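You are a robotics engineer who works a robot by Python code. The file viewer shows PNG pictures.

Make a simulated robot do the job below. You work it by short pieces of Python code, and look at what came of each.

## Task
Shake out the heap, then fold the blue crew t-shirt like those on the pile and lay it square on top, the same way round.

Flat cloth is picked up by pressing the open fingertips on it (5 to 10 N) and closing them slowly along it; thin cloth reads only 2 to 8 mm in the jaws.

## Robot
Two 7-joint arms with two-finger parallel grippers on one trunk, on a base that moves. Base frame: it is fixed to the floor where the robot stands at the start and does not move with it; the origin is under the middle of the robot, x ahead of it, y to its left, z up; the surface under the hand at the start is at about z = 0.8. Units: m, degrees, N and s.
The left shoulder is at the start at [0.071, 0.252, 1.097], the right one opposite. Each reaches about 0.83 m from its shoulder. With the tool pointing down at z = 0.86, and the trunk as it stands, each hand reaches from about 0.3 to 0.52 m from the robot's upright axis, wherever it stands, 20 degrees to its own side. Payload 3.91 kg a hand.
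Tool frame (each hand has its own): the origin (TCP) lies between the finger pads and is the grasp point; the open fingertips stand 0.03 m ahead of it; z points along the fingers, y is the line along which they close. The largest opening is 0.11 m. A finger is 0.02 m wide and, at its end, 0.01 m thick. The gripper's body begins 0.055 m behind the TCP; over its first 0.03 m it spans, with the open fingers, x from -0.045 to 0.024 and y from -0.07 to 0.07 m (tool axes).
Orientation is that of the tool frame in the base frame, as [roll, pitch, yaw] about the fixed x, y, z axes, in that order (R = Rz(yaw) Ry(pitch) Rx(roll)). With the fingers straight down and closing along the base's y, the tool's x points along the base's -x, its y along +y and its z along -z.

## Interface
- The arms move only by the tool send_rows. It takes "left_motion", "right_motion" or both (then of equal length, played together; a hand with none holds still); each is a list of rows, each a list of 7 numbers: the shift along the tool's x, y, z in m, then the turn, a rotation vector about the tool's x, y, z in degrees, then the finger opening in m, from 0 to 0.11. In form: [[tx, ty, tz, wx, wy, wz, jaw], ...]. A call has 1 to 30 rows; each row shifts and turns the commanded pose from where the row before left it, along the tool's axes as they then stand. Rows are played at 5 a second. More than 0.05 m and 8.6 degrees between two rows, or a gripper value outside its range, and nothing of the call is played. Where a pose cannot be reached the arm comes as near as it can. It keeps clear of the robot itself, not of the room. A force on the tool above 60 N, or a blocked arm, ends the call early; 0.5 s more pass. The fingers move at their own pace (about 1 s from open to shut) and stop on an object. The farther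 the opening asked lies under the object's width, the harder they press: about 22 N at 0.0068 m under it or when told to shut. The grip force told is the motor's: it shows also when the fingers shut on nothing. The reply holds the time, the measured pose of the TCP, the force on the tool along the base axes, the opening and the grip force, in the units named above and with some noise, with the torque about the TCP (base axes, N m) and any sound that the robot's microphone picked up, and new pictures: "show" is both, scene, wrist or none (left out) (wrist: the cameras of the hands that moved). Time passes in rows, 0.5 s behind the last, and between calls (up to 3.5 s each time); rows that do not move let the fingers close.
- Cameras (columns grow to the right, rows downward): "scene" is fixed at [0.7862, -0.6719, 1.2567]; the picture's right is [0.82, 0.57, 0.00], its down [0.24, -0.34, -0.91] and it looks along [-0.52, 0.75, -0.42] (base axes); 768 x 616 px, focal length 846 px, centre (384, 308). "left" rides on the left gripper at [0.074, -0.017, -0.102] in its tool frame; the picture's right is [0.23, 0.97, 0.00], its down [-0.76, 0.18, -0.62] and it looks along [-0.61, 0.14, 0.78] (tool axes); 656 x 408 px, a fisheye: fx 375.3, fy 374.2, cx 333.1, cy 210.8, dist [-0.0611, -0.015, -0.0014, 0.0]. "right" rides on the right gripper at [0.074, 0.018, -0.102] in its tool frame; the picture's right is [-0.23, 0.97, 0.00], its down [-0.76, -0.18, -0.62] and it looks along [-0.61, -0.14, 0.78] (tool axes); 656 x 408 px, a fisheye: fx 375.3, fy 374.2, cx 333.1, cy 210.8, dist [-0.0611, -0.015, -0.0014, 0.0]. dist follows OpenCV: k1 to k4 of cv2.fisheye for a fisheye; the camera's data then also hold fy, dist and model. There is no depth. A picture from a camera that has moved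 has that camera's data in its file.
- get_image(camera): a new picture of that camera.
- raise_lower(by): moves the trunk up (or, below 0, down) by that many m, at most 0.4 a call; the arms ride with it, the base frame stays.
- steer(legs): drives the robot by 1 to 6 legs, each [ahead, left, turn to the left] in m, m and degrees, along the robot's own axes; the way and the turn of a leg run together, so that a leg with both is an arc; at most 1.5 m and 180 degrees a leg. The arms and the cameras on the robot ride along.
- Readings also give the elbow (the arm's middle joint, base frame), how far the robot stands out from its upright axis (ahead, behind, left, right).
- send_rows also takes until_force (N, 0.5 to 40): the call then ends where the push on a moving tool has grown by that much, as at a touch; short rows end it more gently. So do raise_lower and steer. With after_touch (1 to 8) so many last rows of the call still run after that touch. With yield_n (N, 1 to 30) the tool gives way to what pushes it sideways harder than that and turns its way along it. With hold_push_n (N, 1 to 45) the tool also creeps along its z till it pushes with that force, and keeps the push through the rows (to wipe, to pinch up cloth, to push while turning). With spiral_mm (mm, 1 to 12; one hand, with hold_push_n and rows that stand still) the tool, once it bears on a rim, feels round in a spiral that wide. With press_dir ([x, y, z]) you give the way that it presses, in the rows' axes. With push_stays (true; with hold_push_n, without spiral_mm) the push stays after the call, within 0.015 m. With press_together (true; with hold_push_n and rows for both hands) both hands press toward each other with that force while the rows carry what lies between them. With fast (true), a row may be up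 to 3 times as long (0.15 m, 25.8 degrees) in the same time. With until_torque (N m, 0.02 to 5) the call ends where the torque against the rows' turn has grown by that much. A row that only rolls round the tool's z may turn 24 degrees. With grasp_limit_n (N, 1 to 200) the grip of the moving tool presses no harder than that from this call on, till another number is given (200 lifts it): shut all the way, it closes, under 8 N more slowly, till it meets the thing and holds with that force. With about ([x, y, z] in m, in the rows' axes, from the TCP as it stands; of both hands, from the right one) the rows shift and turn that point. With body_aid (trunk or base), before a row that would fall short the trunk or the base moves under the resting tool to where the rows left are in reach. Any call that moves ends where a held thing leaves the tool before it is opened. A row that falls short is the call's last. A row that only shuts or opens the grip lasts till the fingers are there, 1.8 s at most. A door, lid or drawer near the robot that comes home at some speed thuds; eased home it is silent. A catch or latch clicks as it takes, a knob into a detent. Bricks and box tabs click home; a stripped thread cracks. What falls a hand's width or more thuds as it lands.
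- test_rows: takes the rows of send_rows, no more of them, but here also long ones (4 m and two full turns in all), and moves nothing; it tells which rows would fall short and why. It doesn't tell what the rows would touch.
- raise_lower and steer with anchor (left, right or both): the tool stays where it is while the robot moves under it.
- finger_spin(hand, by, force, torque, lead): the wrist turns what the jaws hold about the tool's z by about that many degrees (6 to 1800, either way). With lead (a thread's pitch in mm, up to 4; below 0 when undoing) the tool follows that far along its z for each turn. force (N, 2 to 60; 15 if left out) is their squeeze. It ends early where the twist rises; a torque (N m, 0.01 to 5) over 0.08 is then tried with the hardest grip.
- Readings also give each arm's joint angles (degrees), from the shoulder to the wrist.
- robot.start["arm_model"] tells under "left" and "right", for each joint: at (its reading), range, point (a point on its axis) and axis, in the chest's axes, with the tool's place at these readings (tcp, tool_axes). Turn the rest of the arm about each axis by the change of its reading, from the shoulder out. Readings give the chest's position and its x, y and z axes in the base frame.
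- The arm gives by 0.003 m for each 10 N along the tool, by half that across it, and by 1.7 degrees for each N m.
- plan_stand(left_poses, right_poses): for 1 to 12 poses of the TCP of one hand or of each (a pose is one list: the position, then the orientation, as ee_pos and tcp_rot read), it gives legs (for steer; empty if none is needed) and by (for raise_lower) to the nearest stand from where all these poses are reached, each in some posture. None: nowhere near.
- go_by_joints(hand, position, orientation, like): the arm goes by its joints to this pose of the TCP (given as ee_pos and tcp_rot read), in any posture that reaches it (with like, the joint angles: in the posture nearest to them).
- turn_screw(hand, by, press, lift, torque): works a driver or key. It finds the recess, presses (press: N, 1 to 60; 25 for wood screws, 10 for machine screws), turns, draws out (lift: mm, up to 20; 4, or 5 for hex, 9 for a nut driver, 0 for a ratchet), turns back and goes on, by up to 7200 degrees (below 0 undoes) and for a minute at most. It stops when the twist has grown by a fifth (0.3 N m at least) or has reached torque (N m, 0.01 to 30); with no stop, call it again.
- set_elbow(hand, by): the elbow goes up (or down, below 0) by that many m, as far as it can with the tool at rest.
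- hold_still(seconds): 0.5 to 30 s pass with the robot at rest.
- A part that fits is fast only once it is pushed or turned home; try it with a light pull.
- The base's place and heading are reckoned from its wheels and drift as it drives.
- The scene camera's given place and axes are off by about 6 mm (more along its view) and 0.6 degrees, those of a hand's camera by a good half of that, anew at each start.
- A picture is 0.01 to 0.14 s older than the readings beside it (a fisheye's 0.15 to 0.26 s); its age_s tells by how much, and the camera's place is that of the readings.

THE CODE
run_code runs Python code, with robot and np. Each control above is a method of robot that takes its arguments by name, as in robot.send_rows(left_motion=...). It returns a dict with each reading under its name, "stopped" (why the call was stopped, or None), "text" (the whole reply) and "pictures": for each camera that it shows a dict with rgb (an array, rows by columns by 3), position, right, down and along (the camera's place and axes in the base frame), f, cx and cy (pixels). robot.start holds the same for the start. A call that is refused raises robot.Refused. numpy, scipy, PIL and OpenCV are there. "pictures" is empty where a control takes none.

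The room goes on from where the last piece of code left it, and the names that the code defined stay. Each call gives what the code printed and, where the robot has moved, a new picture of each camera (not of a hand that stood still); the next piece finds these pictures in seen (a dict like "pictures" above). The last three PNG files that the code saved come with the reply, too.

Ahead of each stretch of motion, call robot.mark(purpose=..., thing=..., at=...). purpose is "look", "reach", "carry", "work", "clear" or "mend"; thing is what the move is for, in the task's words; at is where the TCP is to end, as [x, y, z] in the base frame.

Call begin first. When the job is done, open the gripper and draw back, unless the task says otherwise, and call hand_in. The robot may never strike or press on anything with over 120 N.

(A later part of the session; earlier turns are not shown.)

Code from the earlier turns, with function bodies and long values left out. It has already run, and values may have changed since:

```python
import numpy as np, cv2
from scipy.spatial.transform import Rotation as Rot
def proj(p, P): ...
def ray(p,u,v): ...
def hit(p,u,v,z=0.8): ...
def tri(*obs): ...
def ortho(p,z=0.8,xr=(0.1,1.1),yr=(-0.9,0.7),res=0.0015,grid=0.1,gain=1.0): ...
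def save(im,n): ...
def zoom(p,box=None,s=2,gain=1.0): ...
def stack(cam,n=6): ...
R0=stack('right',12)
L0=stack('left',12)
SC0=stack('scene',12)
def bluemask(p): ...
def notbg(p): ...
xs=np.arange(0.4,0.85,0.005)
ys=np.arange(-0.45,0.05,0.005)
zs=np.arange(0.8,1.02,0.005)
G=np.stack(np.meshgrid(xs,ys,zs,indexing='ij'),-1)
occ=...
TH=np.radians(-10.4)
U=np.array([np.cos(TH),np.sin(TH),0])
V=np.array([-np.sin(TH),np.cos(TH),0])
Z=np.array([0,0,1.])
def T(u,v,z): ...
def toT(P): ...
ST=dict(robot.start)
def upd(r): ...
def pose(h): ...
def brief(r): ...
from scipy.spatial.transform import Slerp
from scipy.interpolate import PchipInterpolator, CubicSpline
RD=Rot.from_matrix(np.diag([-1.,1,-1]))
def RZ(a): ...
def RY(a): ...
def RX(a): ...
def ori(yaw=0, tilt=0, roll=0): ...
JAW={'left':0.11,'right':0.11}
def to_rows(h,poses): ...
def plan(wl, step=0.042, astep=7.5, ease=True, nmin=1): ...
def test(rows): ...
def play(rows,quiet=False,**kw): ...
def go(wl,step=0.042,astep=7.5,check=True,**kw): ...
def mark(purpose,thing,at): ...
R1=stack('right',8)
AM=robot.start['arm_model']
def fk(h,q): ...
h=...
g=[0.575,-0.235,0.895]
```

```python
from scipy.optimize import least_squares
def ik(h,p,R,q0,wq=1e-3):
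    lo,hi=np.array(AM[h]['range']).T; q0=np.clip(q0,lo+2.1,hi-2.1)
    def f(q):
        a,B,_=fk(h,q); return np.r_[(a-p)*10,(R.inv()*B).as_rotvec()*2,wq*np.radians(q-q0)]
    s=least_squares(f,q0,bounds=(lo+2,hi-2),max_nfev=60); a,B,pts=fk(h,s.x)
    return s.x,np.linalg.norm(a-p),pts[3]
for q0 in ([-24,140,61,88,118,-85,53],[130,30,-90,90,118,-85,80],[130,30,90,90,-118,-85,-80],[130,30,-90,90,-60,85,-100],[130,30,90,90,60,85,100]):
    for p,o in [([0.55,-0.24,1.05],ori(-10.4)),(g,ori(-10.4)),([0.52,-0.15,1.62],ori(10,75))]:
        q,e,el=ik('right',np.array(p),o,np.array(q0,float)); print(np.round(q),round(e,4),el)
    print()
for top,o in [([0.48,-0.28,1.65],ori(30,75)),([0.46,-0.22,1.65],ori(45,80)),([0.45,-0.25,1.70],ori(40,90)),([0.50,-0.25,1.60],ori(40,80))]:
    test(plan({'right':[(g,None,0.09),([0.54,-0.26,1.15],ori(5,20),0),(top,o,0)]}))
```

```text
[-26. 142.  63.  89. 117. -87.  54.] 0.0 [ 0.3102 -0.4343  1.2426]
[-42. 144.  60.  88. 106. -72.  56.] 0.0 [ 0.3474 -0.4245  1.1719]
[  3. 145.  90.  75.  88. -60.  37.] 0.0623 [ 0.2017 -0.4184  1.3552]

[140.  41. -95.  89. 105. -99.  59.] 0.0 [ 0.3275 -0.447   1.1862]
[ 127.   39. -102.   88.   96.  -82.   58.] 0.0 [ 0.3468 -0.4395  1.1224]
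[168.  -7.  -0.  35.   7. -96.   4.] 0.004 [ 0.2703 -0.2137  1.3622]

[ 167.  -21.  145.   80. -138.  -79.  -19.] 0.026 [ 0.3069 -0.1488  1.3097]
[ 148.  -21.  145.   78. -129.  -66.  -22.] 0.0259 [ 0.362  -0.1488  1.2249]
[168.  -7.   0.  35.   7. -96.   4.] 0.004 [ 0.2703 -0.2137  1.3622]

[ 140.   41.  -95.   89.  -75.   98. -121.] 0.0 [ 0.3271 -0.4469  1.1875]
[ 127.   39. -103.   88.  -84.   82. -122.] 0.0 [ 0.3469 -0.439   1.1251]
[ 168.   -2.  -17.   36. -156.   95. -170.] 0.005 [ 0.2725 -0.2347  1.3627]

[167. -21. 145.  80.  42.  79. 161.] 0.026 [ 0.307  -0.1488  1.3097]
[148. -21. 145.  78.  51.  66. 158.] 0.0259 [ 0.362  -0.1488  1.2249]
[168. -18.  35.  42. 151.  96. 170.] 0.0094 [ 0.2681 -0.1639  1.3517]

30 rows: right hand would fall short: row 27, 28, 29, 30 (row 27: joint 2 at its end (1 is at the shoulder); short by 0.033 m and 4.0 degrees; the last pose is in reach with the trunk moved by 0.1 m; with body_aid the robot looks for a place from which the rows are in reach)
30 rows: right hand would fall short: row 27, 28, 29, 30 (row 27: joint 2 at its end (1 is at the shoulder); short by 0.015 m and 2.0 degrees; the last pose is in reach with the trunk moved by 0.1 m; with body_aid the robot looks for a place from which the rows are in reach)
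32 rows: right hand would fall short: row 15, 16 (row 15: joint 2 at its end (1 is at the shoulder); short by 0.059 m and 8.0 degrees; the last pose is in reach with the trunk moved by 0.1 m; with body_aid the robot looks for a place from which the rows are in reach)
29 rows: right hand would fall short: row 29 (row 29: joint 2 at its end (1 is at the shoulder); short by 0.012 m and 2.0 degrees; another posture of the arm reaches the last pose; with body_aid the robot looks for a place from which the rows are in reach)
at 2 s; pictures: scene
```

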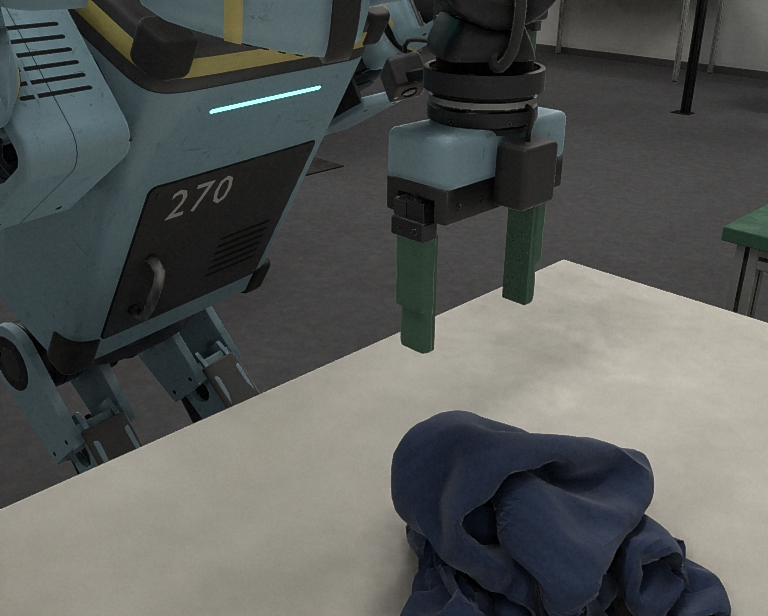

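```python
def hold(hands,jaw,n=1):
    return {h:[[0,0,0,0,0,0,float(jaw)]]*n for h in hands}
rows=plan({'right':[([0.572,-0.232,0.96],None,0.08),([0.575,-0.232,0.895],None,0.08)]},step=0.035)
rows['right']+=[[0,0,0,0,0,0,j] for j in (0.06,0.04,0.02,0.0,0.0)]
r=play(rows,show='both'); print(r['text'])
save(r['pictures']['scene']['rgb'],'a')
if not r['stopped']:
    mark('work','heap: lift it to shake it out',[0.48,-0.2,1.65])
    r=upd(robot.raise_lower(by=0.15)); print(r['text'])
```

```text
t 6.5 stopped: None
  left pos [ 0.4334 -0.0057  1.1273] T [0.427 0.073 1.127] rot [-179.7, 0.5, -179.9] F [0.0, 0.0, 0.0] gap 0.1101 gf 0.0 q [149.7, 11.7, -87.7, 90.2, 118.9, -97.3, 81.2]
  right pos [ 0.5755 -0.2322  0.8952] T [ 0.608 -0.124  0.895] rot [-180.0, 0.2, 169.7] F [0.6, 0.3, 1.2] gap 0.0112 gf 22.3 q [-40.8, 145.1, 58.4, 87.6, 107.2, -71.1, 55.8]
  base [0.0031, -0.0023, -0.2] chest [0.054, 0.0002, 1.1064]
t: 6.5
left_ee_pos: [0.4334, -0.0057, 1.1273]
left_tcp_rot: [-179.7, 0.5, -179.9]
left_force: [0.0, 0.0, 0.0]
left_mean force: [-0.06, 0.05, -0.03]
left_torque: [-0.01, 0.0, 0.0]
left_finger_gap: 0.1101
left_grasp_force: 0.0
left_joint angles: [149.7, 11.7, -87.7, 90.2, 118.9, -97.3, 81.2]
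left_elbow: [0.3591, 0.29, 1.2619]
right_ee_pos: [0.5755, -0.2322, 0.8952]
right_tcp_rot: [-180.0, 0.2, 169.7]
right_force: [0.6, 0.3, 1.2]
right_mean force: [0.52, 0.07, 1.39]
right_torque: [-0.02, 0.03, 0.0]
right_finger_gap: 0.0112
right_grasp_force: 22.3
right_joint angles: [-40.8, 145.1, 58.4, 87.6, 107.2, -71.1, 55.8]
right_elbow: [0.3481, -0.421, 1.1759]
right joints allow a turn about the tool's z of: [110.0, -230.0]
trunk travel left (down, up): [-0.361, 0.153]
robot x, y, heading: [0.0031, -0.0023, -0.2]
stands out: [0.62, 0.3, 0.35, 0.5]
chest position: [0.054, 0.0002, 1.1064]
chest axes: [[0.8658, 0.0, -0.5003], [0.0, 1.0, 0.0], [0.5003, 0.0, 0.8658]]
t: 8.4
left_ee_pos: [0.4347, -0.0056, 1.2237]
left_tcp_rot: [-179.8, 0.4, -180.0]
left_force: [-0.5, 0.1, 0.6]
left_torque: [-0.01, -0.06, -0.01]
left_finger_gap: 0.1101
left_grasp_force: 0.1
left_joint angles: [139.1, 10.5, -92.1, 85.1, 118.8, -95.6, 75.6]
left_elbow: [0.332, 0.283, 1.368]
right_ee_pos: [0.5762, -0.2324, 0.9912]
right_tcp_rot: [-179.8, 0.1, 169.6]
right_force: [0.6, -0.4, -0.5]
right_torque: [0.06, 0.05, -0.01]
right_finger_gap: 0.0109
right_grasp_force: 22.3
right_joint angles: [-59.8, 146.7, 67.7, 78.7, 102.3, -76.3, 52.6]
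right_elbow: [0.3329, -0.4111, 1.248]
right hand out of reach, approached as far as the arm can: row 1
trunk travel left (down, up): [-0.459, 0.055]
robot x, y, heading: [0.0032, -0.0023, -0.2]
stands out: [0.63, 0.28, 0.34, 0.48]
chest position: [0.0246, -0.0001, 1.2094]
chest axes: [[0.9447, 0.0, -0.3279], [0.0, 1.0, 0.0], [0.3279, 0.0, 0.9447]]
at 9 s; pictures: scene, right, left, a.png
```

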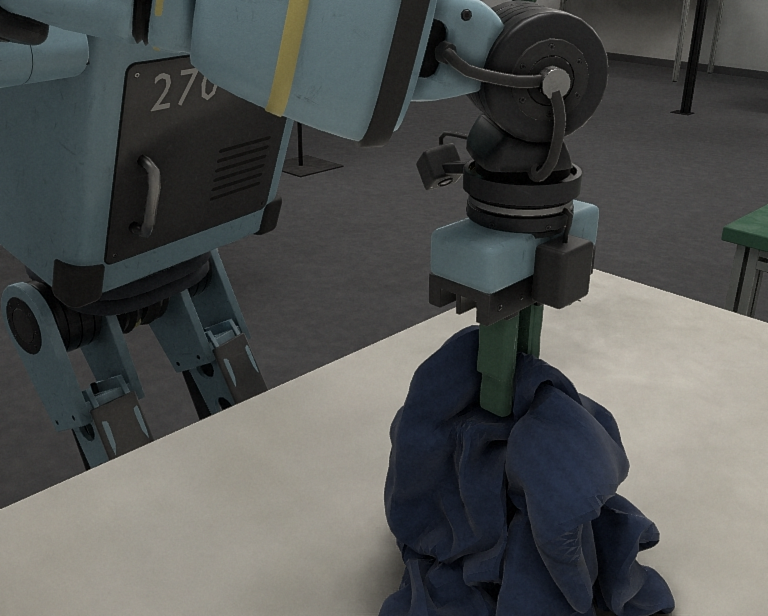

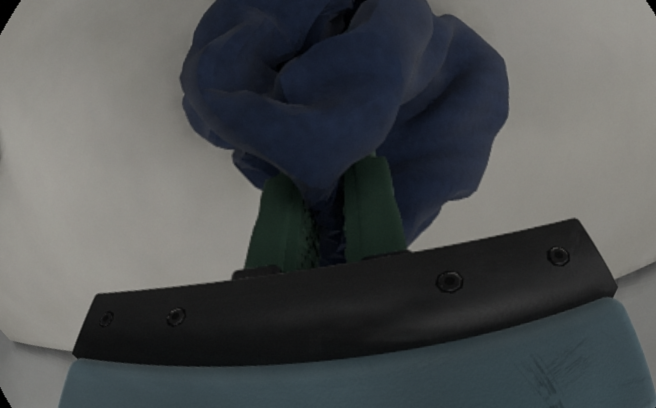

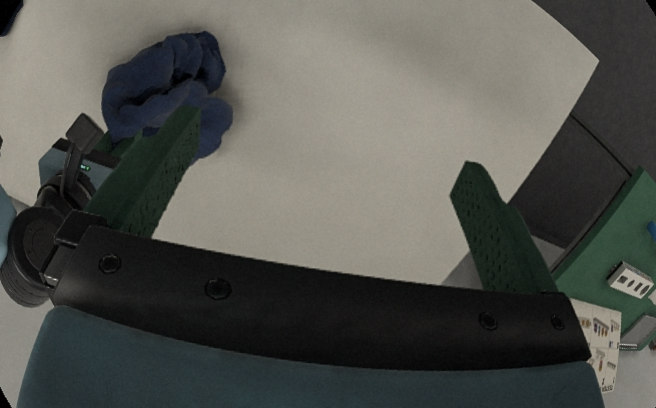

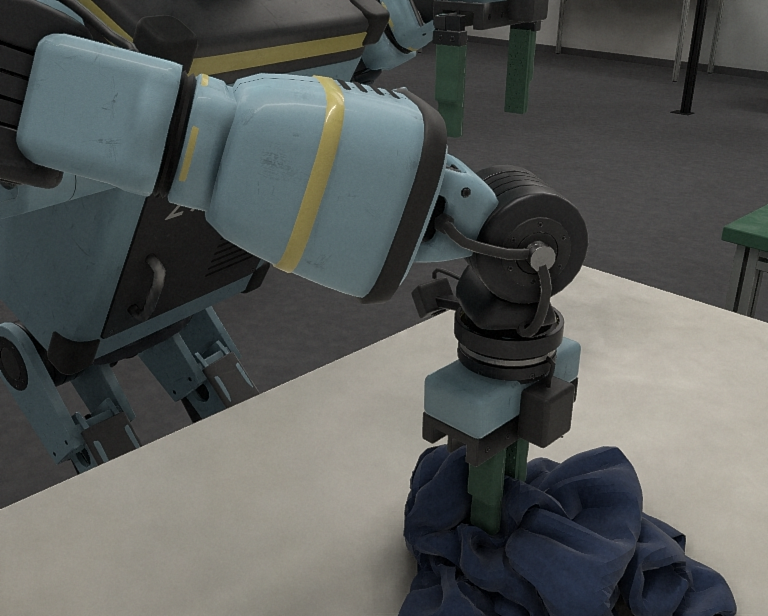

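```python
for top,o in [([0.48,-0.22,1.68],ori(40,80)),([0.46,-0.18,1.68],ori(45,80)),([0.47,-0.22,1.72],ori(45,85)),([0.48,-0.15,1.66],ori(50,80))]:
    test(plan({'right':[([0.52,-0.25,1.2],ori(10,15),0),(top,o,0)],'left':[([0.42,0.12,1.2],ori(-20,15),None),([0.40,0.2,1.15],ori(-60,45),None)]}))
```

```text
19 rows: every row is in reach
19 rows: every row is in reach
20 rows: right hand would fall short: row 19, 20 (row 19: joint 2 at its end (1 is at the shoulder); short by 0.006 m and 1.0 degrees; another posture of the arm reaches the last pose; with body_aid the robot looks for a place from which the rows are in reach)
18 rows: right hand would fall short: row 18 (row 18: joint 2 at its end (1 is at the shoulder); short by 0.005 m and 1.0 degrees; another posture of the arm reaches the last pose; with body_aid the robot looks for a place from which the rows are in reach)
at 9 s; pictures: scene
```

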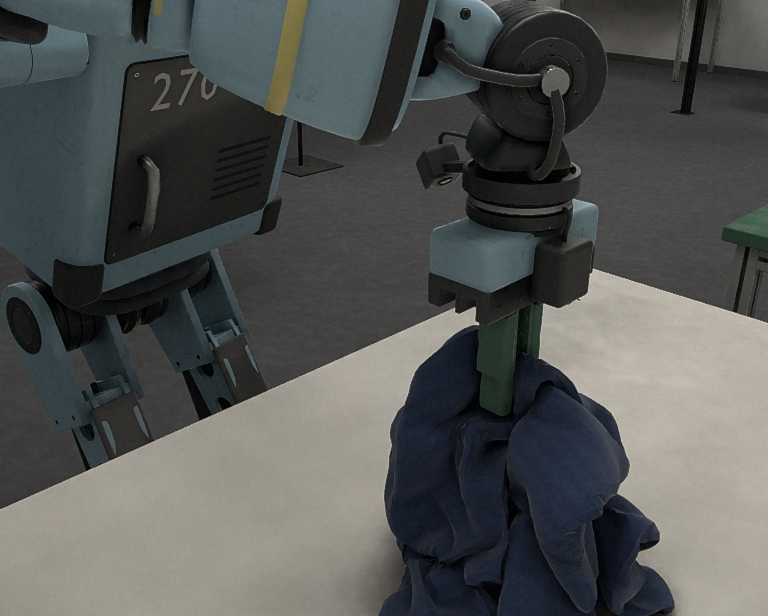

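```python
mark('work','heap: lift it to shake it out',[0.46,-0.18,1.68])
r=go({'right':[([0.52,-0.25,1.2],ori(10,15),0),([0.46,-0.18,1.68],ori(45,80),0)],'left':[([0.42,0.12,1.2],ori(-20,15),None),([0.40,0.2,1.15],ori(-60,45),None)]})
```

```text
19 rows: every row is in reach
t 13.5 stopped: None
  left pos [0.399  0.1991 1.1523] T [0.357 0.268 1.152] rot [179.7, 44.9, 120.0] F [1.3, 0.3, 0.5] gap 0.1101 gf 0.2 q [120.0, 74.3, -84.2, 133.9, 102.5, -54.7, 1.3]
  right pos [ 0.4588 -0.1812  1.682 ] T [ 0.484 -0.095  1.682] rot [179.7, 79.9, -135.6] F [0.6, 0.7, -1.2] gap 0.0096 gf 19.7 q [-16.2, 146.8, 103.5, 58.2, 117.3, -67.8, 2.4]
  base [0.0031, -0.0023, -0.2] chest [0.0238, 0.0001, 1.2096]
at 14 s; pictures: scene, right, left
```

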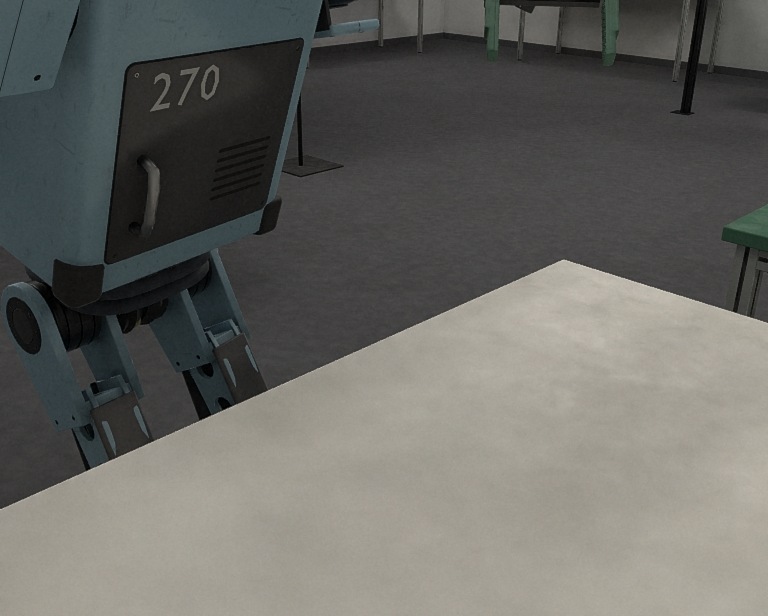

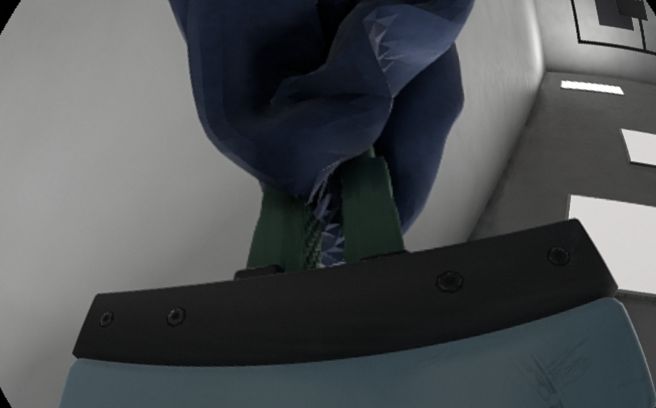

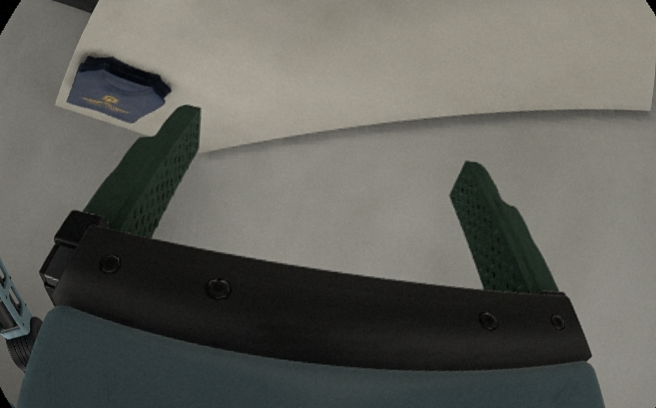

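```python
p,R=pose('right')
zs_=[1.62,1.50,1.62,1.49,1.61,1.48,1.60,1.48,1.42,1.40]
ps=[(np.array([0.46+0.003*(i+1),-0.18,z]),R,0) for i,z in enumerate(zs_)]
rows={'right':to_rows('right',ps)}
mark('work','heap: shake it out',ps[-1][0])
if test(rows):
    r=play(rows,fast=True)
    r=upd(robot.hold_still(seconds=1.0)); print(r['right_force'],r['right_finger_gap'])
    SC=stack('scene',4); L=stack('left',4)
    save(zoom(SC,None,1.5,1.8),'a'); save(zoom(L,None,2,1.6)[::-1,::-1].copy(),'b')
```

```text
10 rows: every row is in reach
t 17.6 stopped: None
  left pos [0.399  0.1995 1.1519] T [0.356 0.268 1.152] rot [179.8, 45.3, 120.1] F [1.3, 0.0, 0.6] gap 0.1101 gf 0.1 q [120.1, 74.6, -84.1, 134.1, 102.6, -54.4, 1.1]
  right pos [ 0.4909 -0.1794  1.4002] T [ 0.515 -0.088  1.4  ] rot [-179.6, 80.0, -134.7] F [0.4, 0.5, -1.4] gap 0.0096 gf 19.6 q [-34.8, 117.0, 90.4, 115.0, 96.7, -33.9, 21.8]
  base [0.0031, -0.0023, -0.2] chest [0.0244, -0.0001, 1.2086]
[0.1, 0.3, -1.5] 0.0096
at 19 s; pictures: scene, right, a.png, b.png
```

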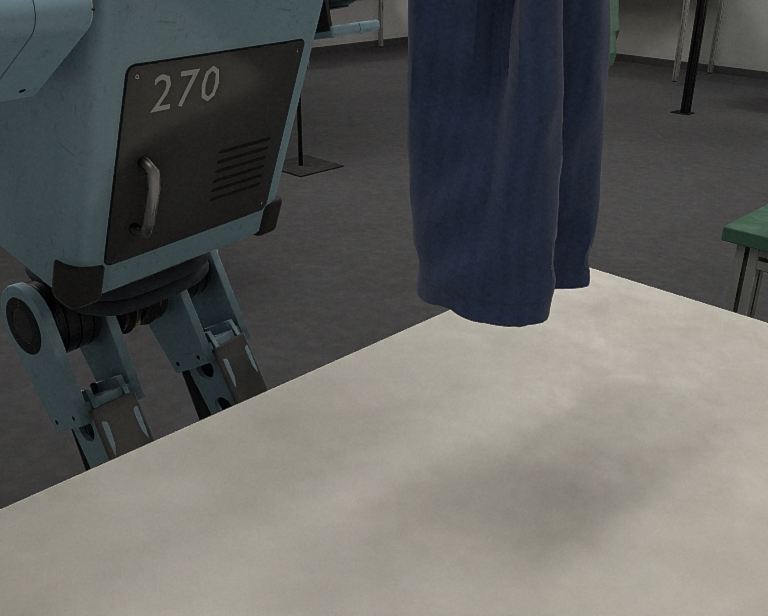

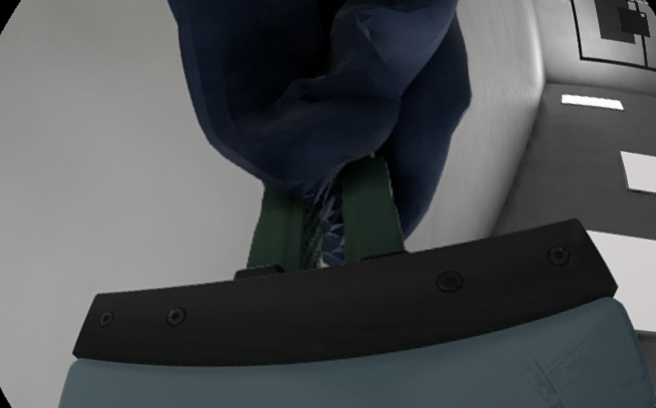

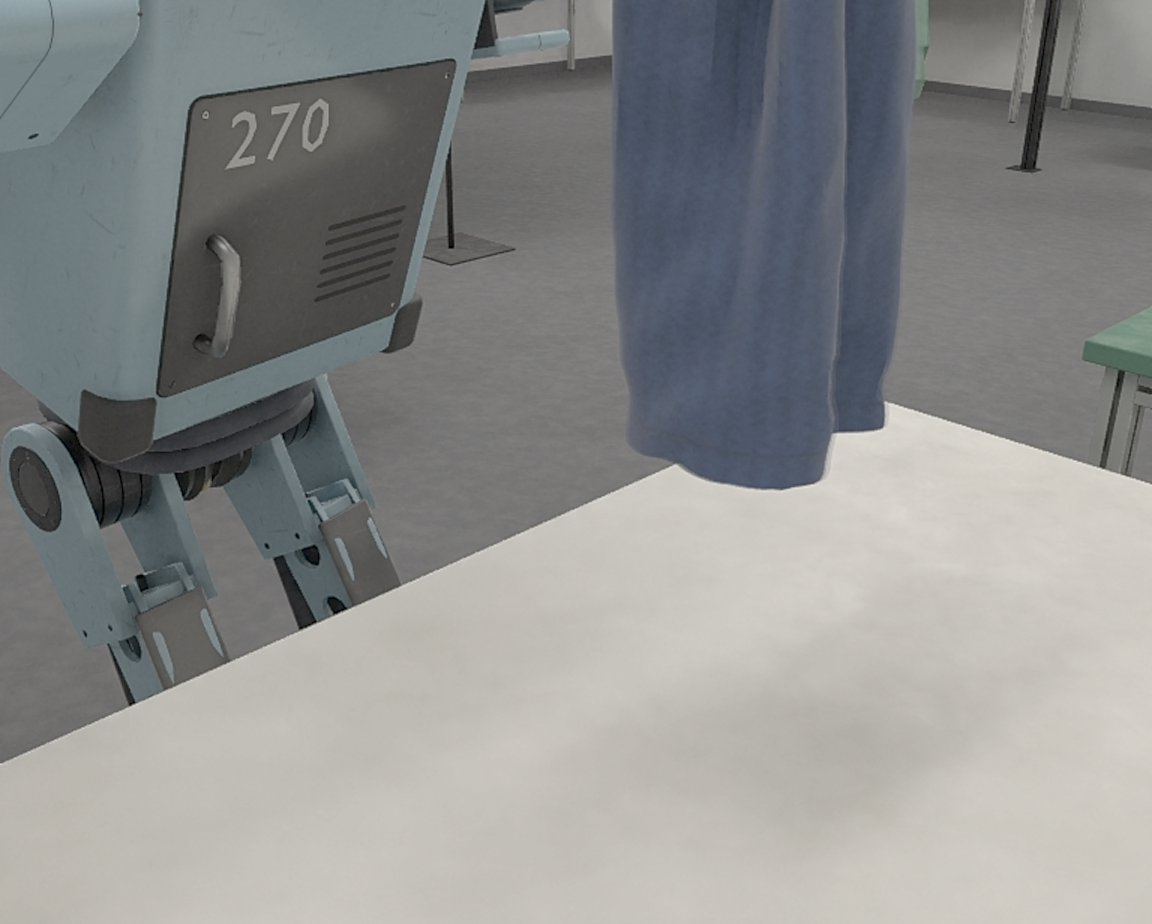

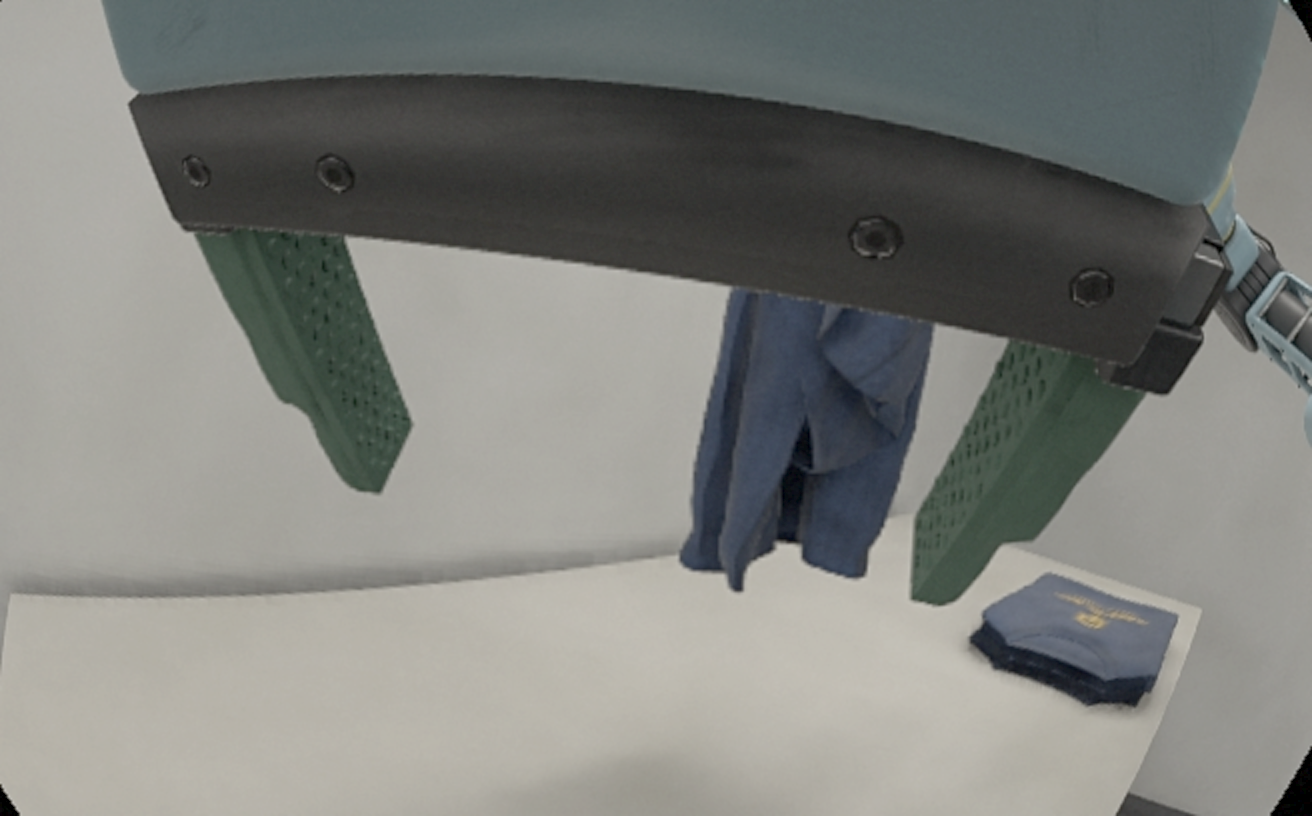

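```python
SC=stack('scene',12); L=stack('left',16); L2=L
def view(p,target,fov=30,W=900,H=900,gain=1.0,lin=None):
    a=np.array(target,float)-p['position']; a/=np.linalg.norm(a); r=np.cross(a,Z); r/=np.linalg.norm(r); d=np.cross(a,r)
    f=W/2/np.tan(np.radians(fov/2)); uu,vv=np.meshgrid(np.arange(W)-W/2,np.arange(H)-H/2)
    P=p['position']+a+uu[...,None]/f*r+vv[...,None]/f*d
    uv=proj(p,P).astype(np.float32); im=cv2.remap(p['rgb'],uv[...,0],uv[...,1],cv2.INTER_CUBIC)
    im=(255*(im/255.)**(1/gain)).astype(np.uint8) if lin is None else np.clip((im.astype(float)-lin[0])*255/(lin[1]-lin[0]),0,255).astype(np.uint8)
    return dict(position=p['position'],right=r,down=d,along=a,f=f,cx=W/2,cy=H/2,rgb=im)
VL=view(L,[0.5,-0.17,1.08],32,lin=(10,110)); VS=view(SC,[0.5,-0.17,1.08],30,lin=(10,110))
save(VL['rgb'],'a'); save(VS['rgb'],'b')
save(np.hstack([ortho(L,z=0.845,xr=(0.05,0.6),yr=(-1.2,-0.45),res=0.001,gain=1.5),ortho(R0,z=0.845,xr=(0.05,0.6),yr=(-1.2,-0.45),res=0.001,gain=1.5)]),'c')
```

```text
at 19 s; pictures: a.png, b.png, c.png
```

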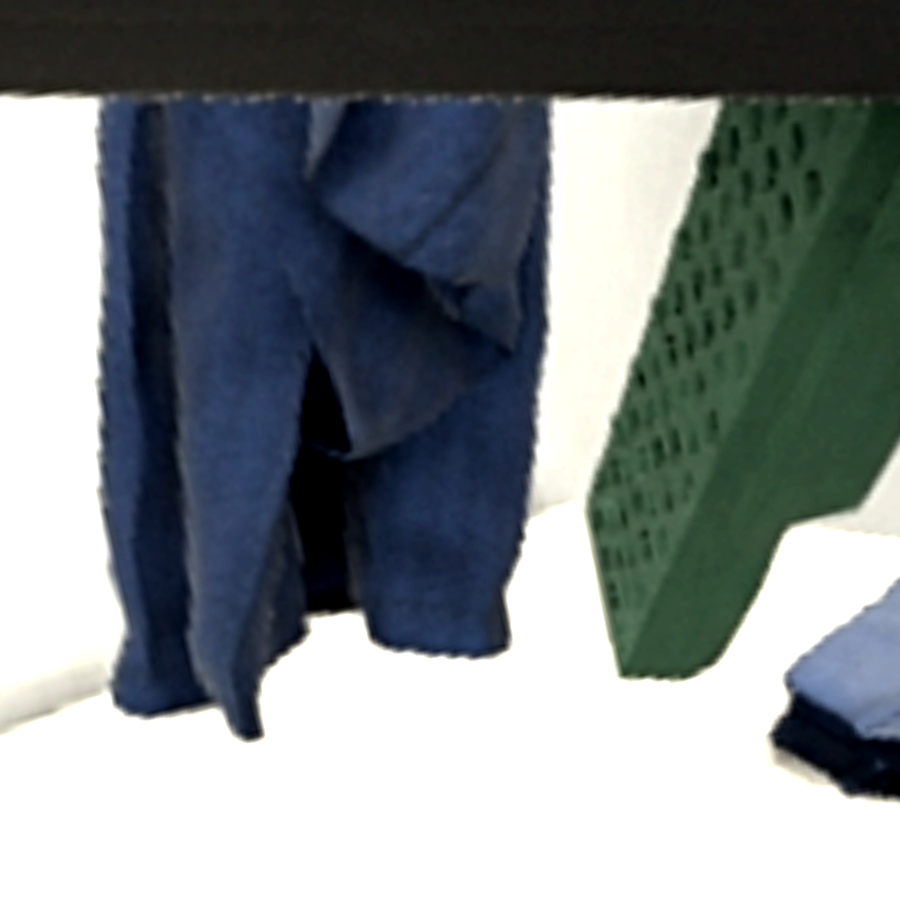

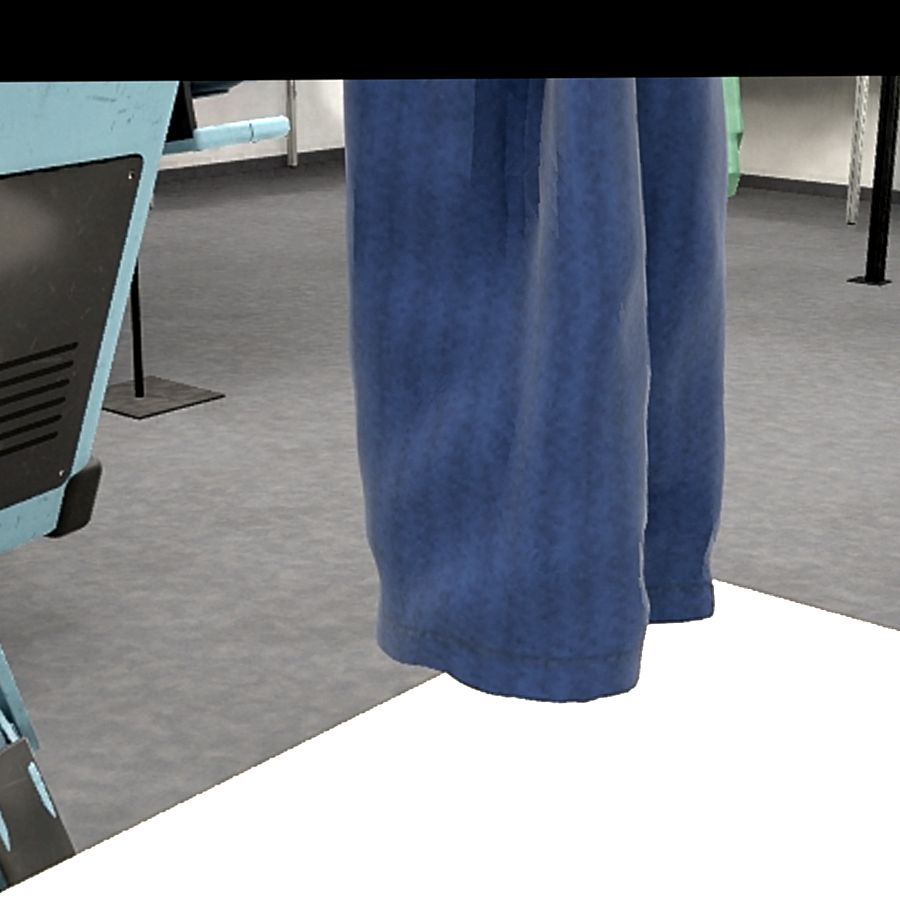

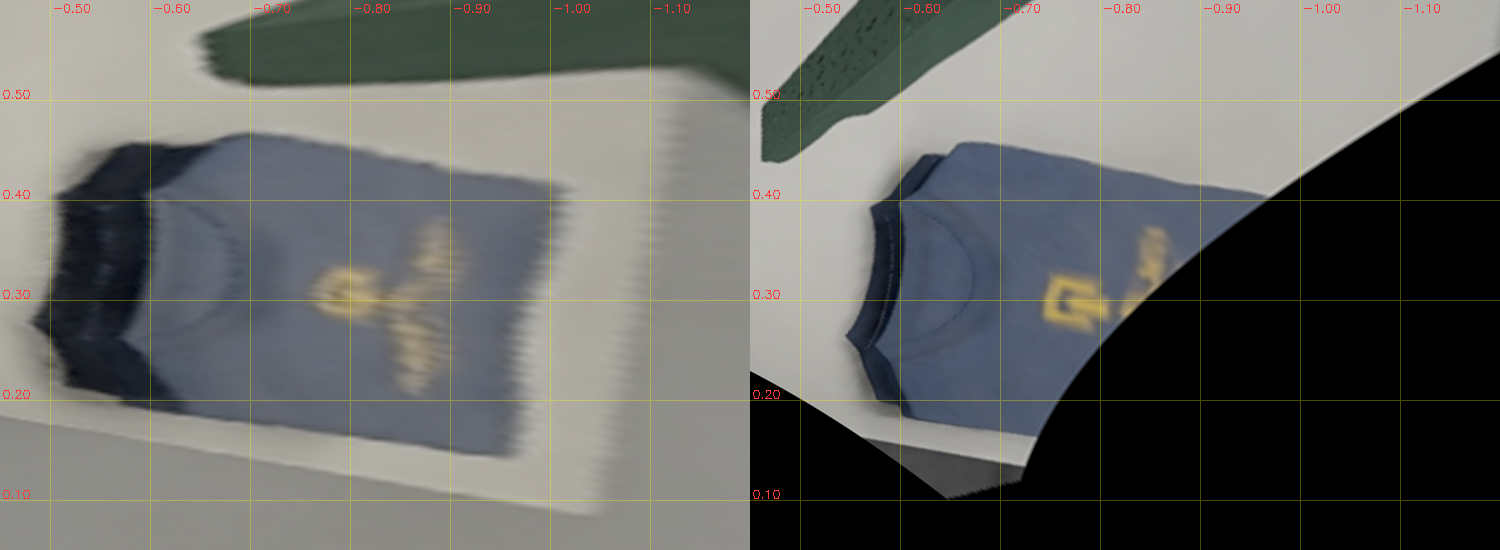

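```python
print(L['position'])
for nm,(u,v) in dict(tip=(250,738),l=(120,708),r=(505,650),r2=(372,640),sl=(510,350),arm=(315,345)).items():
    d=ray(VL,u,v); print(nm,[np.round(L['position']+d*t,3).tolist() for t in(0.38,0.42,0.46,0.5,0.54)], [np.round(proj(VS,L['position']+d*t)).tolist() for t in(0.38,0.42,0.46,0.5,0.54)])
print(tri((VL,115,705),(VS,713,612)))
print(tri((VL,508,645),(VS,380,650)))
```

```text
[0.3213 0.2981 1.1705]
tip [[0.491, -0.015, 1.038], [0.509, -0.048, 1.024], [0.527, -0.081, 1.01], [0.545, -0.113, 0.996], [0.563, -0.146, 0.982]] [[605.0, 450.0], [610.0, 507.0], [616.0, 569.0], [622.0, 637.0], [629.0, 712.0]]
l [[0.518, -0.002, 1.046], [0.539, -0.033, 1.033], [0.56, -0.065, 1.02], [0.581, -0.097, 1.006], [0.601, -0.128, 0.993]] [[674.0, 433.0], [690.0, 488.0], [707.0, 548.0], [726.0, 614.0], [747.0, 687.0]]
r [[0.438, -0.045, 1.056], [0.45, -0.081, 1.044], [0.463, -0.117, 1.032], [0.475, -0.153, 1.02], [0.487, -0.189, 1.008]] [[468.0, 409.0], [452.0, 460.0], [435.0, 516.0], [415.0, 578.0], [394.0, 646.0]]
r2 [[0.468, -0.034, 1.059], [0.484, -0.069, 1.047], [0.499, -0.104, 1.035], [0.515, -0.139, 1.023], [0.53, -0.174, 1.012]] [[540.0, 407.0], [535.0, 459.0], [530.0, 515.0], [524.0, 577.0], [517.0, 646.0]]
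sl [[0.442, -0.059, 1.127], [0.455, -0.097, 1.122], [0.468, -0.135, 1.118], [0.481, -0.172, 1.113], [0.493, -0.21, 1.109]] [[461.0, 258.0], [443.0, 287.0], [422.0, 319.0], [399.0, 355.0], [374.0, 396.0]]
arm [[0.486, -0.042, 1.128], [0.503, -0.078, 1.124], [0.52, -0.113, 1.119], [0.538, -0.149, 1.115], [0.555, -0.185, 1.11]] [[572.0, 257.0], [572.0, 287.0], [572.0, 319.0], [572.0, 356.0], [572.0, 398.0]]
(array([ 0.5782, -0.0955,  1.0073]), [0.0031, 0.0031])
(array([ 0.4871, -0.1959,  1.0086]), [0.0014, 0.0014])
at 19 s; pictures: none, as the robot has not moved
```

```python
mark('reach','hem corner of the t-shirt',[0.53,-0.08,1.02])
r=go({'left':[([0.455,0.05,1.02],ori(-60,68),0.07)]})
L=stack('left',10); L3=L
VL3=view(L,[0.53,-0.13,1.05],60,W=1100,H=800,lin=(10,110)); save(VL3['rgb'],'a')
```

```text
7 rows: every row is in reach
t 21.0 stopped: None
  left pos [0.4544 0.0502 1.0202] T [0.438 0.131 1.02 ] rot [180.0, 67.8, 119.7] F [1.9, 0.4, 0.8] gap 0.0698 gf 0.1 q [85.8, 50.8, -85.1, 125.6, 36.8, -24.3, 36.8]
  right pos [ 0.4906 -0.1796  1.4001] T [ 0.515 -0.088  1.4  ] rot [-179.6, 80.0, -134.6] F [0.1, 0.6, -1.6] gap 0.0096 gf 19.7 q [-35.1, 116.9, 90.2, 115.1, 96.7, -33.7, 21.7]
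  base [0.0031, -0.0023, -0.2] chest [0.0237, 0.0, 1.2099]
at 21 s; pictures: scene, left, a.png
```

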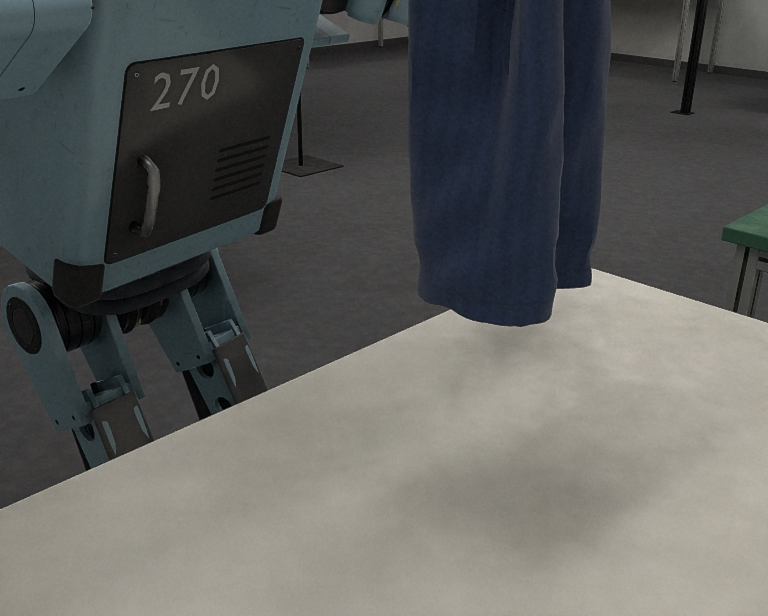

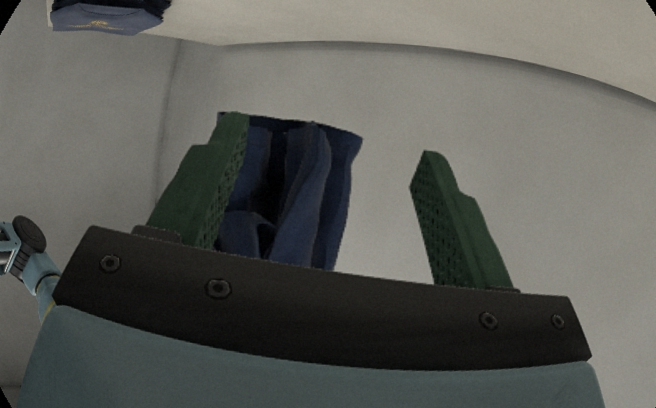

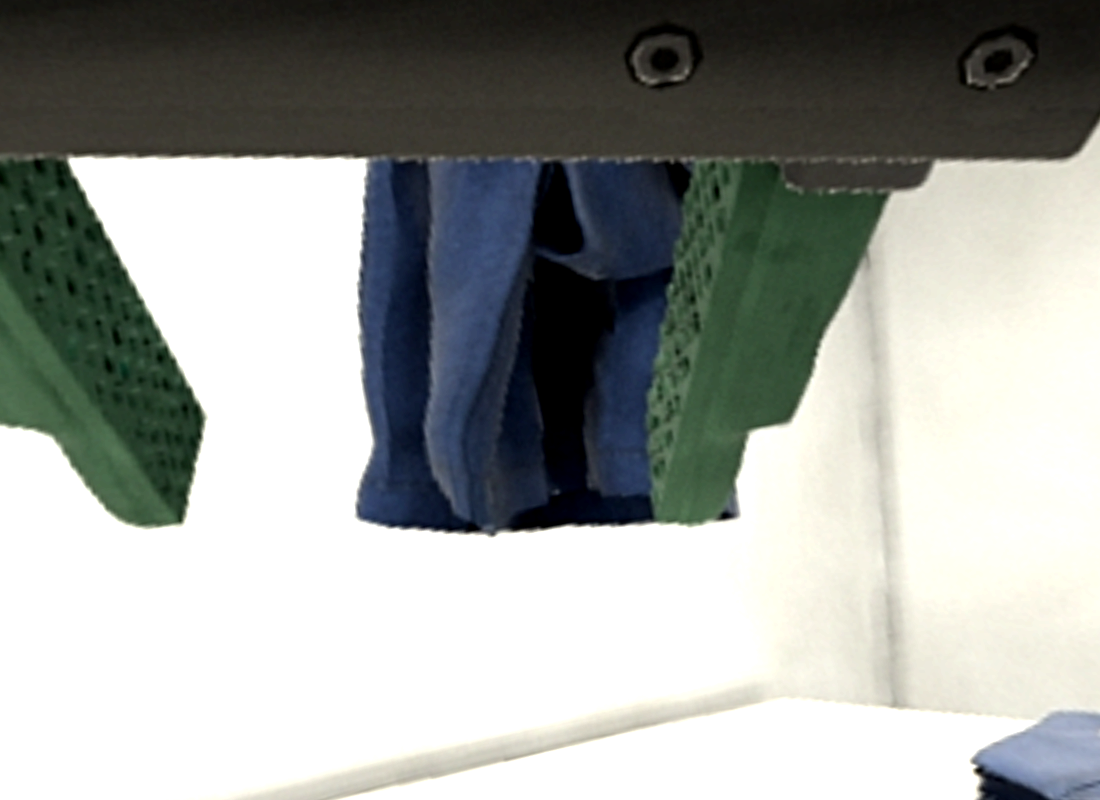

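```python
L=stack('left',24); L3=L
X,e=tri((VL,250,738),(VL3,493,533)); print(X,e, L['position'])
print(tri((VL,115,705),(VS,713,612),(VL3,358,518)))
print(tri((VL,345,457),(VL3,605,278)))
VZ=view(L,[0.53,-0.1,1.05],28,W=1100,H=1000,lin=(5,80)); save(VZ['rgb'],'a')
g_=VZ['rgb'][...,2]; save(cv2.createCLAHE(4,(6,6)).apply(g_),'b')
```

```text
[ 0.5332 -0.096   1.0038] [0.002, 0.002] [0.3787 0.1474 0.99  ]
(array([ 0.5782, -0.0936,  1.0082]), [0.002, 0.0043, 0.0024])
(array([ 0.5086, -0.1184,  1.0862]), [0.0046, 0.0046])
at 21 s; pictures: a.png, b.png
```

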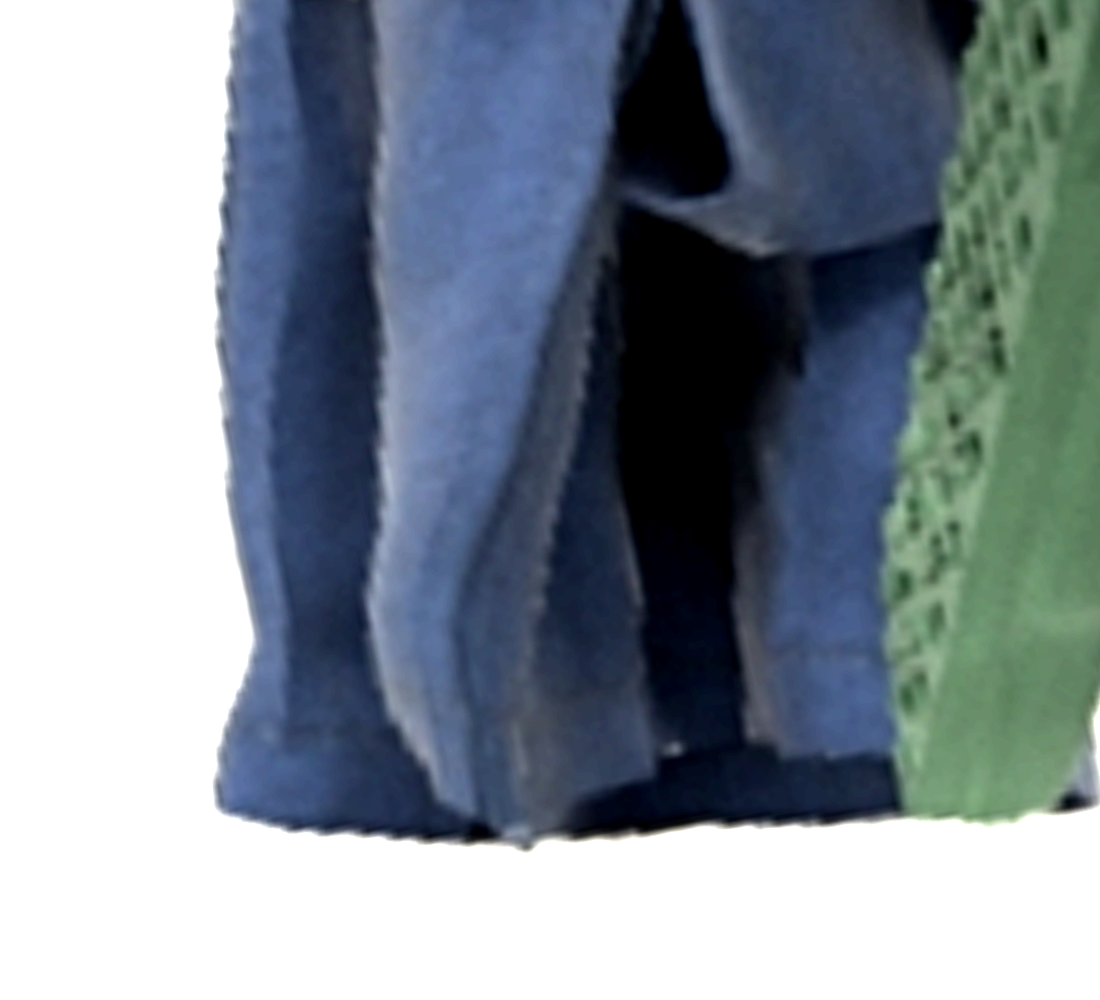

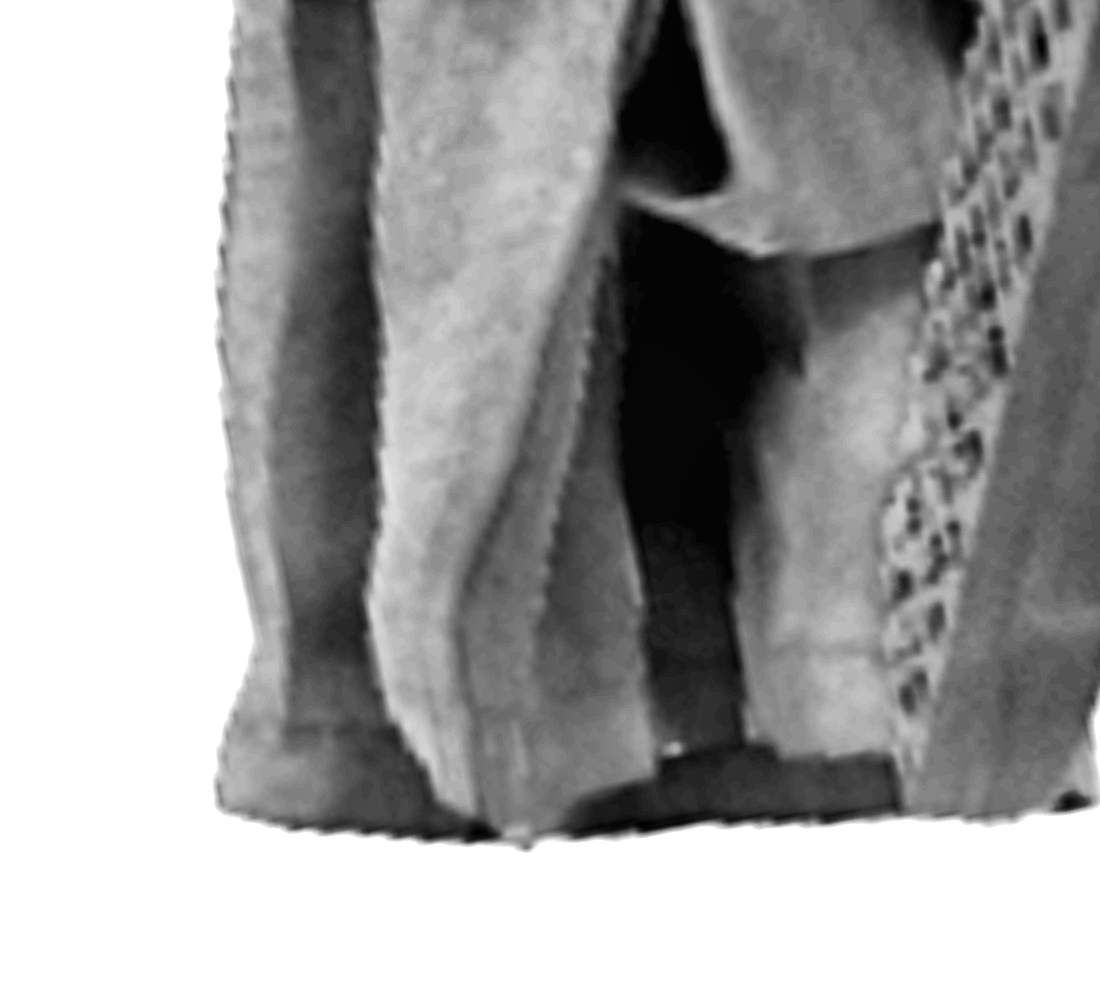

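```python
def at_depth(Vw,u,v,X):
    d=ray(Vw,u,v); return Vw['position']+d*((X-Vw['position'])@Vw['along'])/(d@Vw['along'])
Sm=at_depth(VZ,485,700,X); print(Sm)
oG=ori(-58,110); zt=oG.apply([0,0,1]); a_=np.array([np.cos(np.radians(-58)),np.sin(np.radians(-58)),0])
Gp=Sm+0.013*a_+0.002*Z; tcp=Gp-0.013*zt; print(tcp)
q,e,el=ik('left',tcp,oG,np.array(ST['left_joint angles'])); print(q,e,el,fk('left',q)[2][5])
mark('reach','hem corner of the t-shirt',tcp)
r=go({'left':[(tcp-0.05*zt,oG,0.045)]})
L=stack('left',10); L4=L
im=zoom(L,(150,0,530,270),3,1.8)
for P,c in((X,(255,0,0)),(Sm,(0,255,0))):
    uv=(proj(L,P)-[150,0])*3; cv2.circle(im,tuple(uv.astype(int)),6,c,1)
save(im[::-1,::-1].copy(),'a')
```

```text
[ 0.5342 -0.0908  1.0224]
[ 0.5347 -0.0915  1.02  ]
[ 53.5173  12.0998 -56.0517  86.7937  16.5635  13.3893  19.3014] 1.0019736884772774e-06 [0.2435 0.2975 0.9404] [0.4401 0.06   0.955 ]
8 rows: every row is in reach
t 23.0 stopped: None
  left pos [ 0.5096 -0.0514  1.0018] T [0.511 0.041 1.002] rot [-0.2, 69.9, -58.1] F [2.5, 1.5, 0.7] gap 0.0458 gf 0.0 q [45.9, 17.0, -51.3, 93.5, 1.8, 14.6, 31.4]
  right pos [ 0.4906 -0.1796  1.4001] T [ 0.515 -0.088  1.4  ] rot [-179.6, 80.0, -134.6] F [0.2, 0.4, -1.6] gap 0.0096 gf 20.1 q [-35.1, 116.9, 90.2, 115.1, 96.6, -33.7, 21.7]
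  base [0.0031, -0.0023, -0.2] chest [0.0237, 0.0001, 1.2099]
at 23 s; pictures: scene, left, a.png
```

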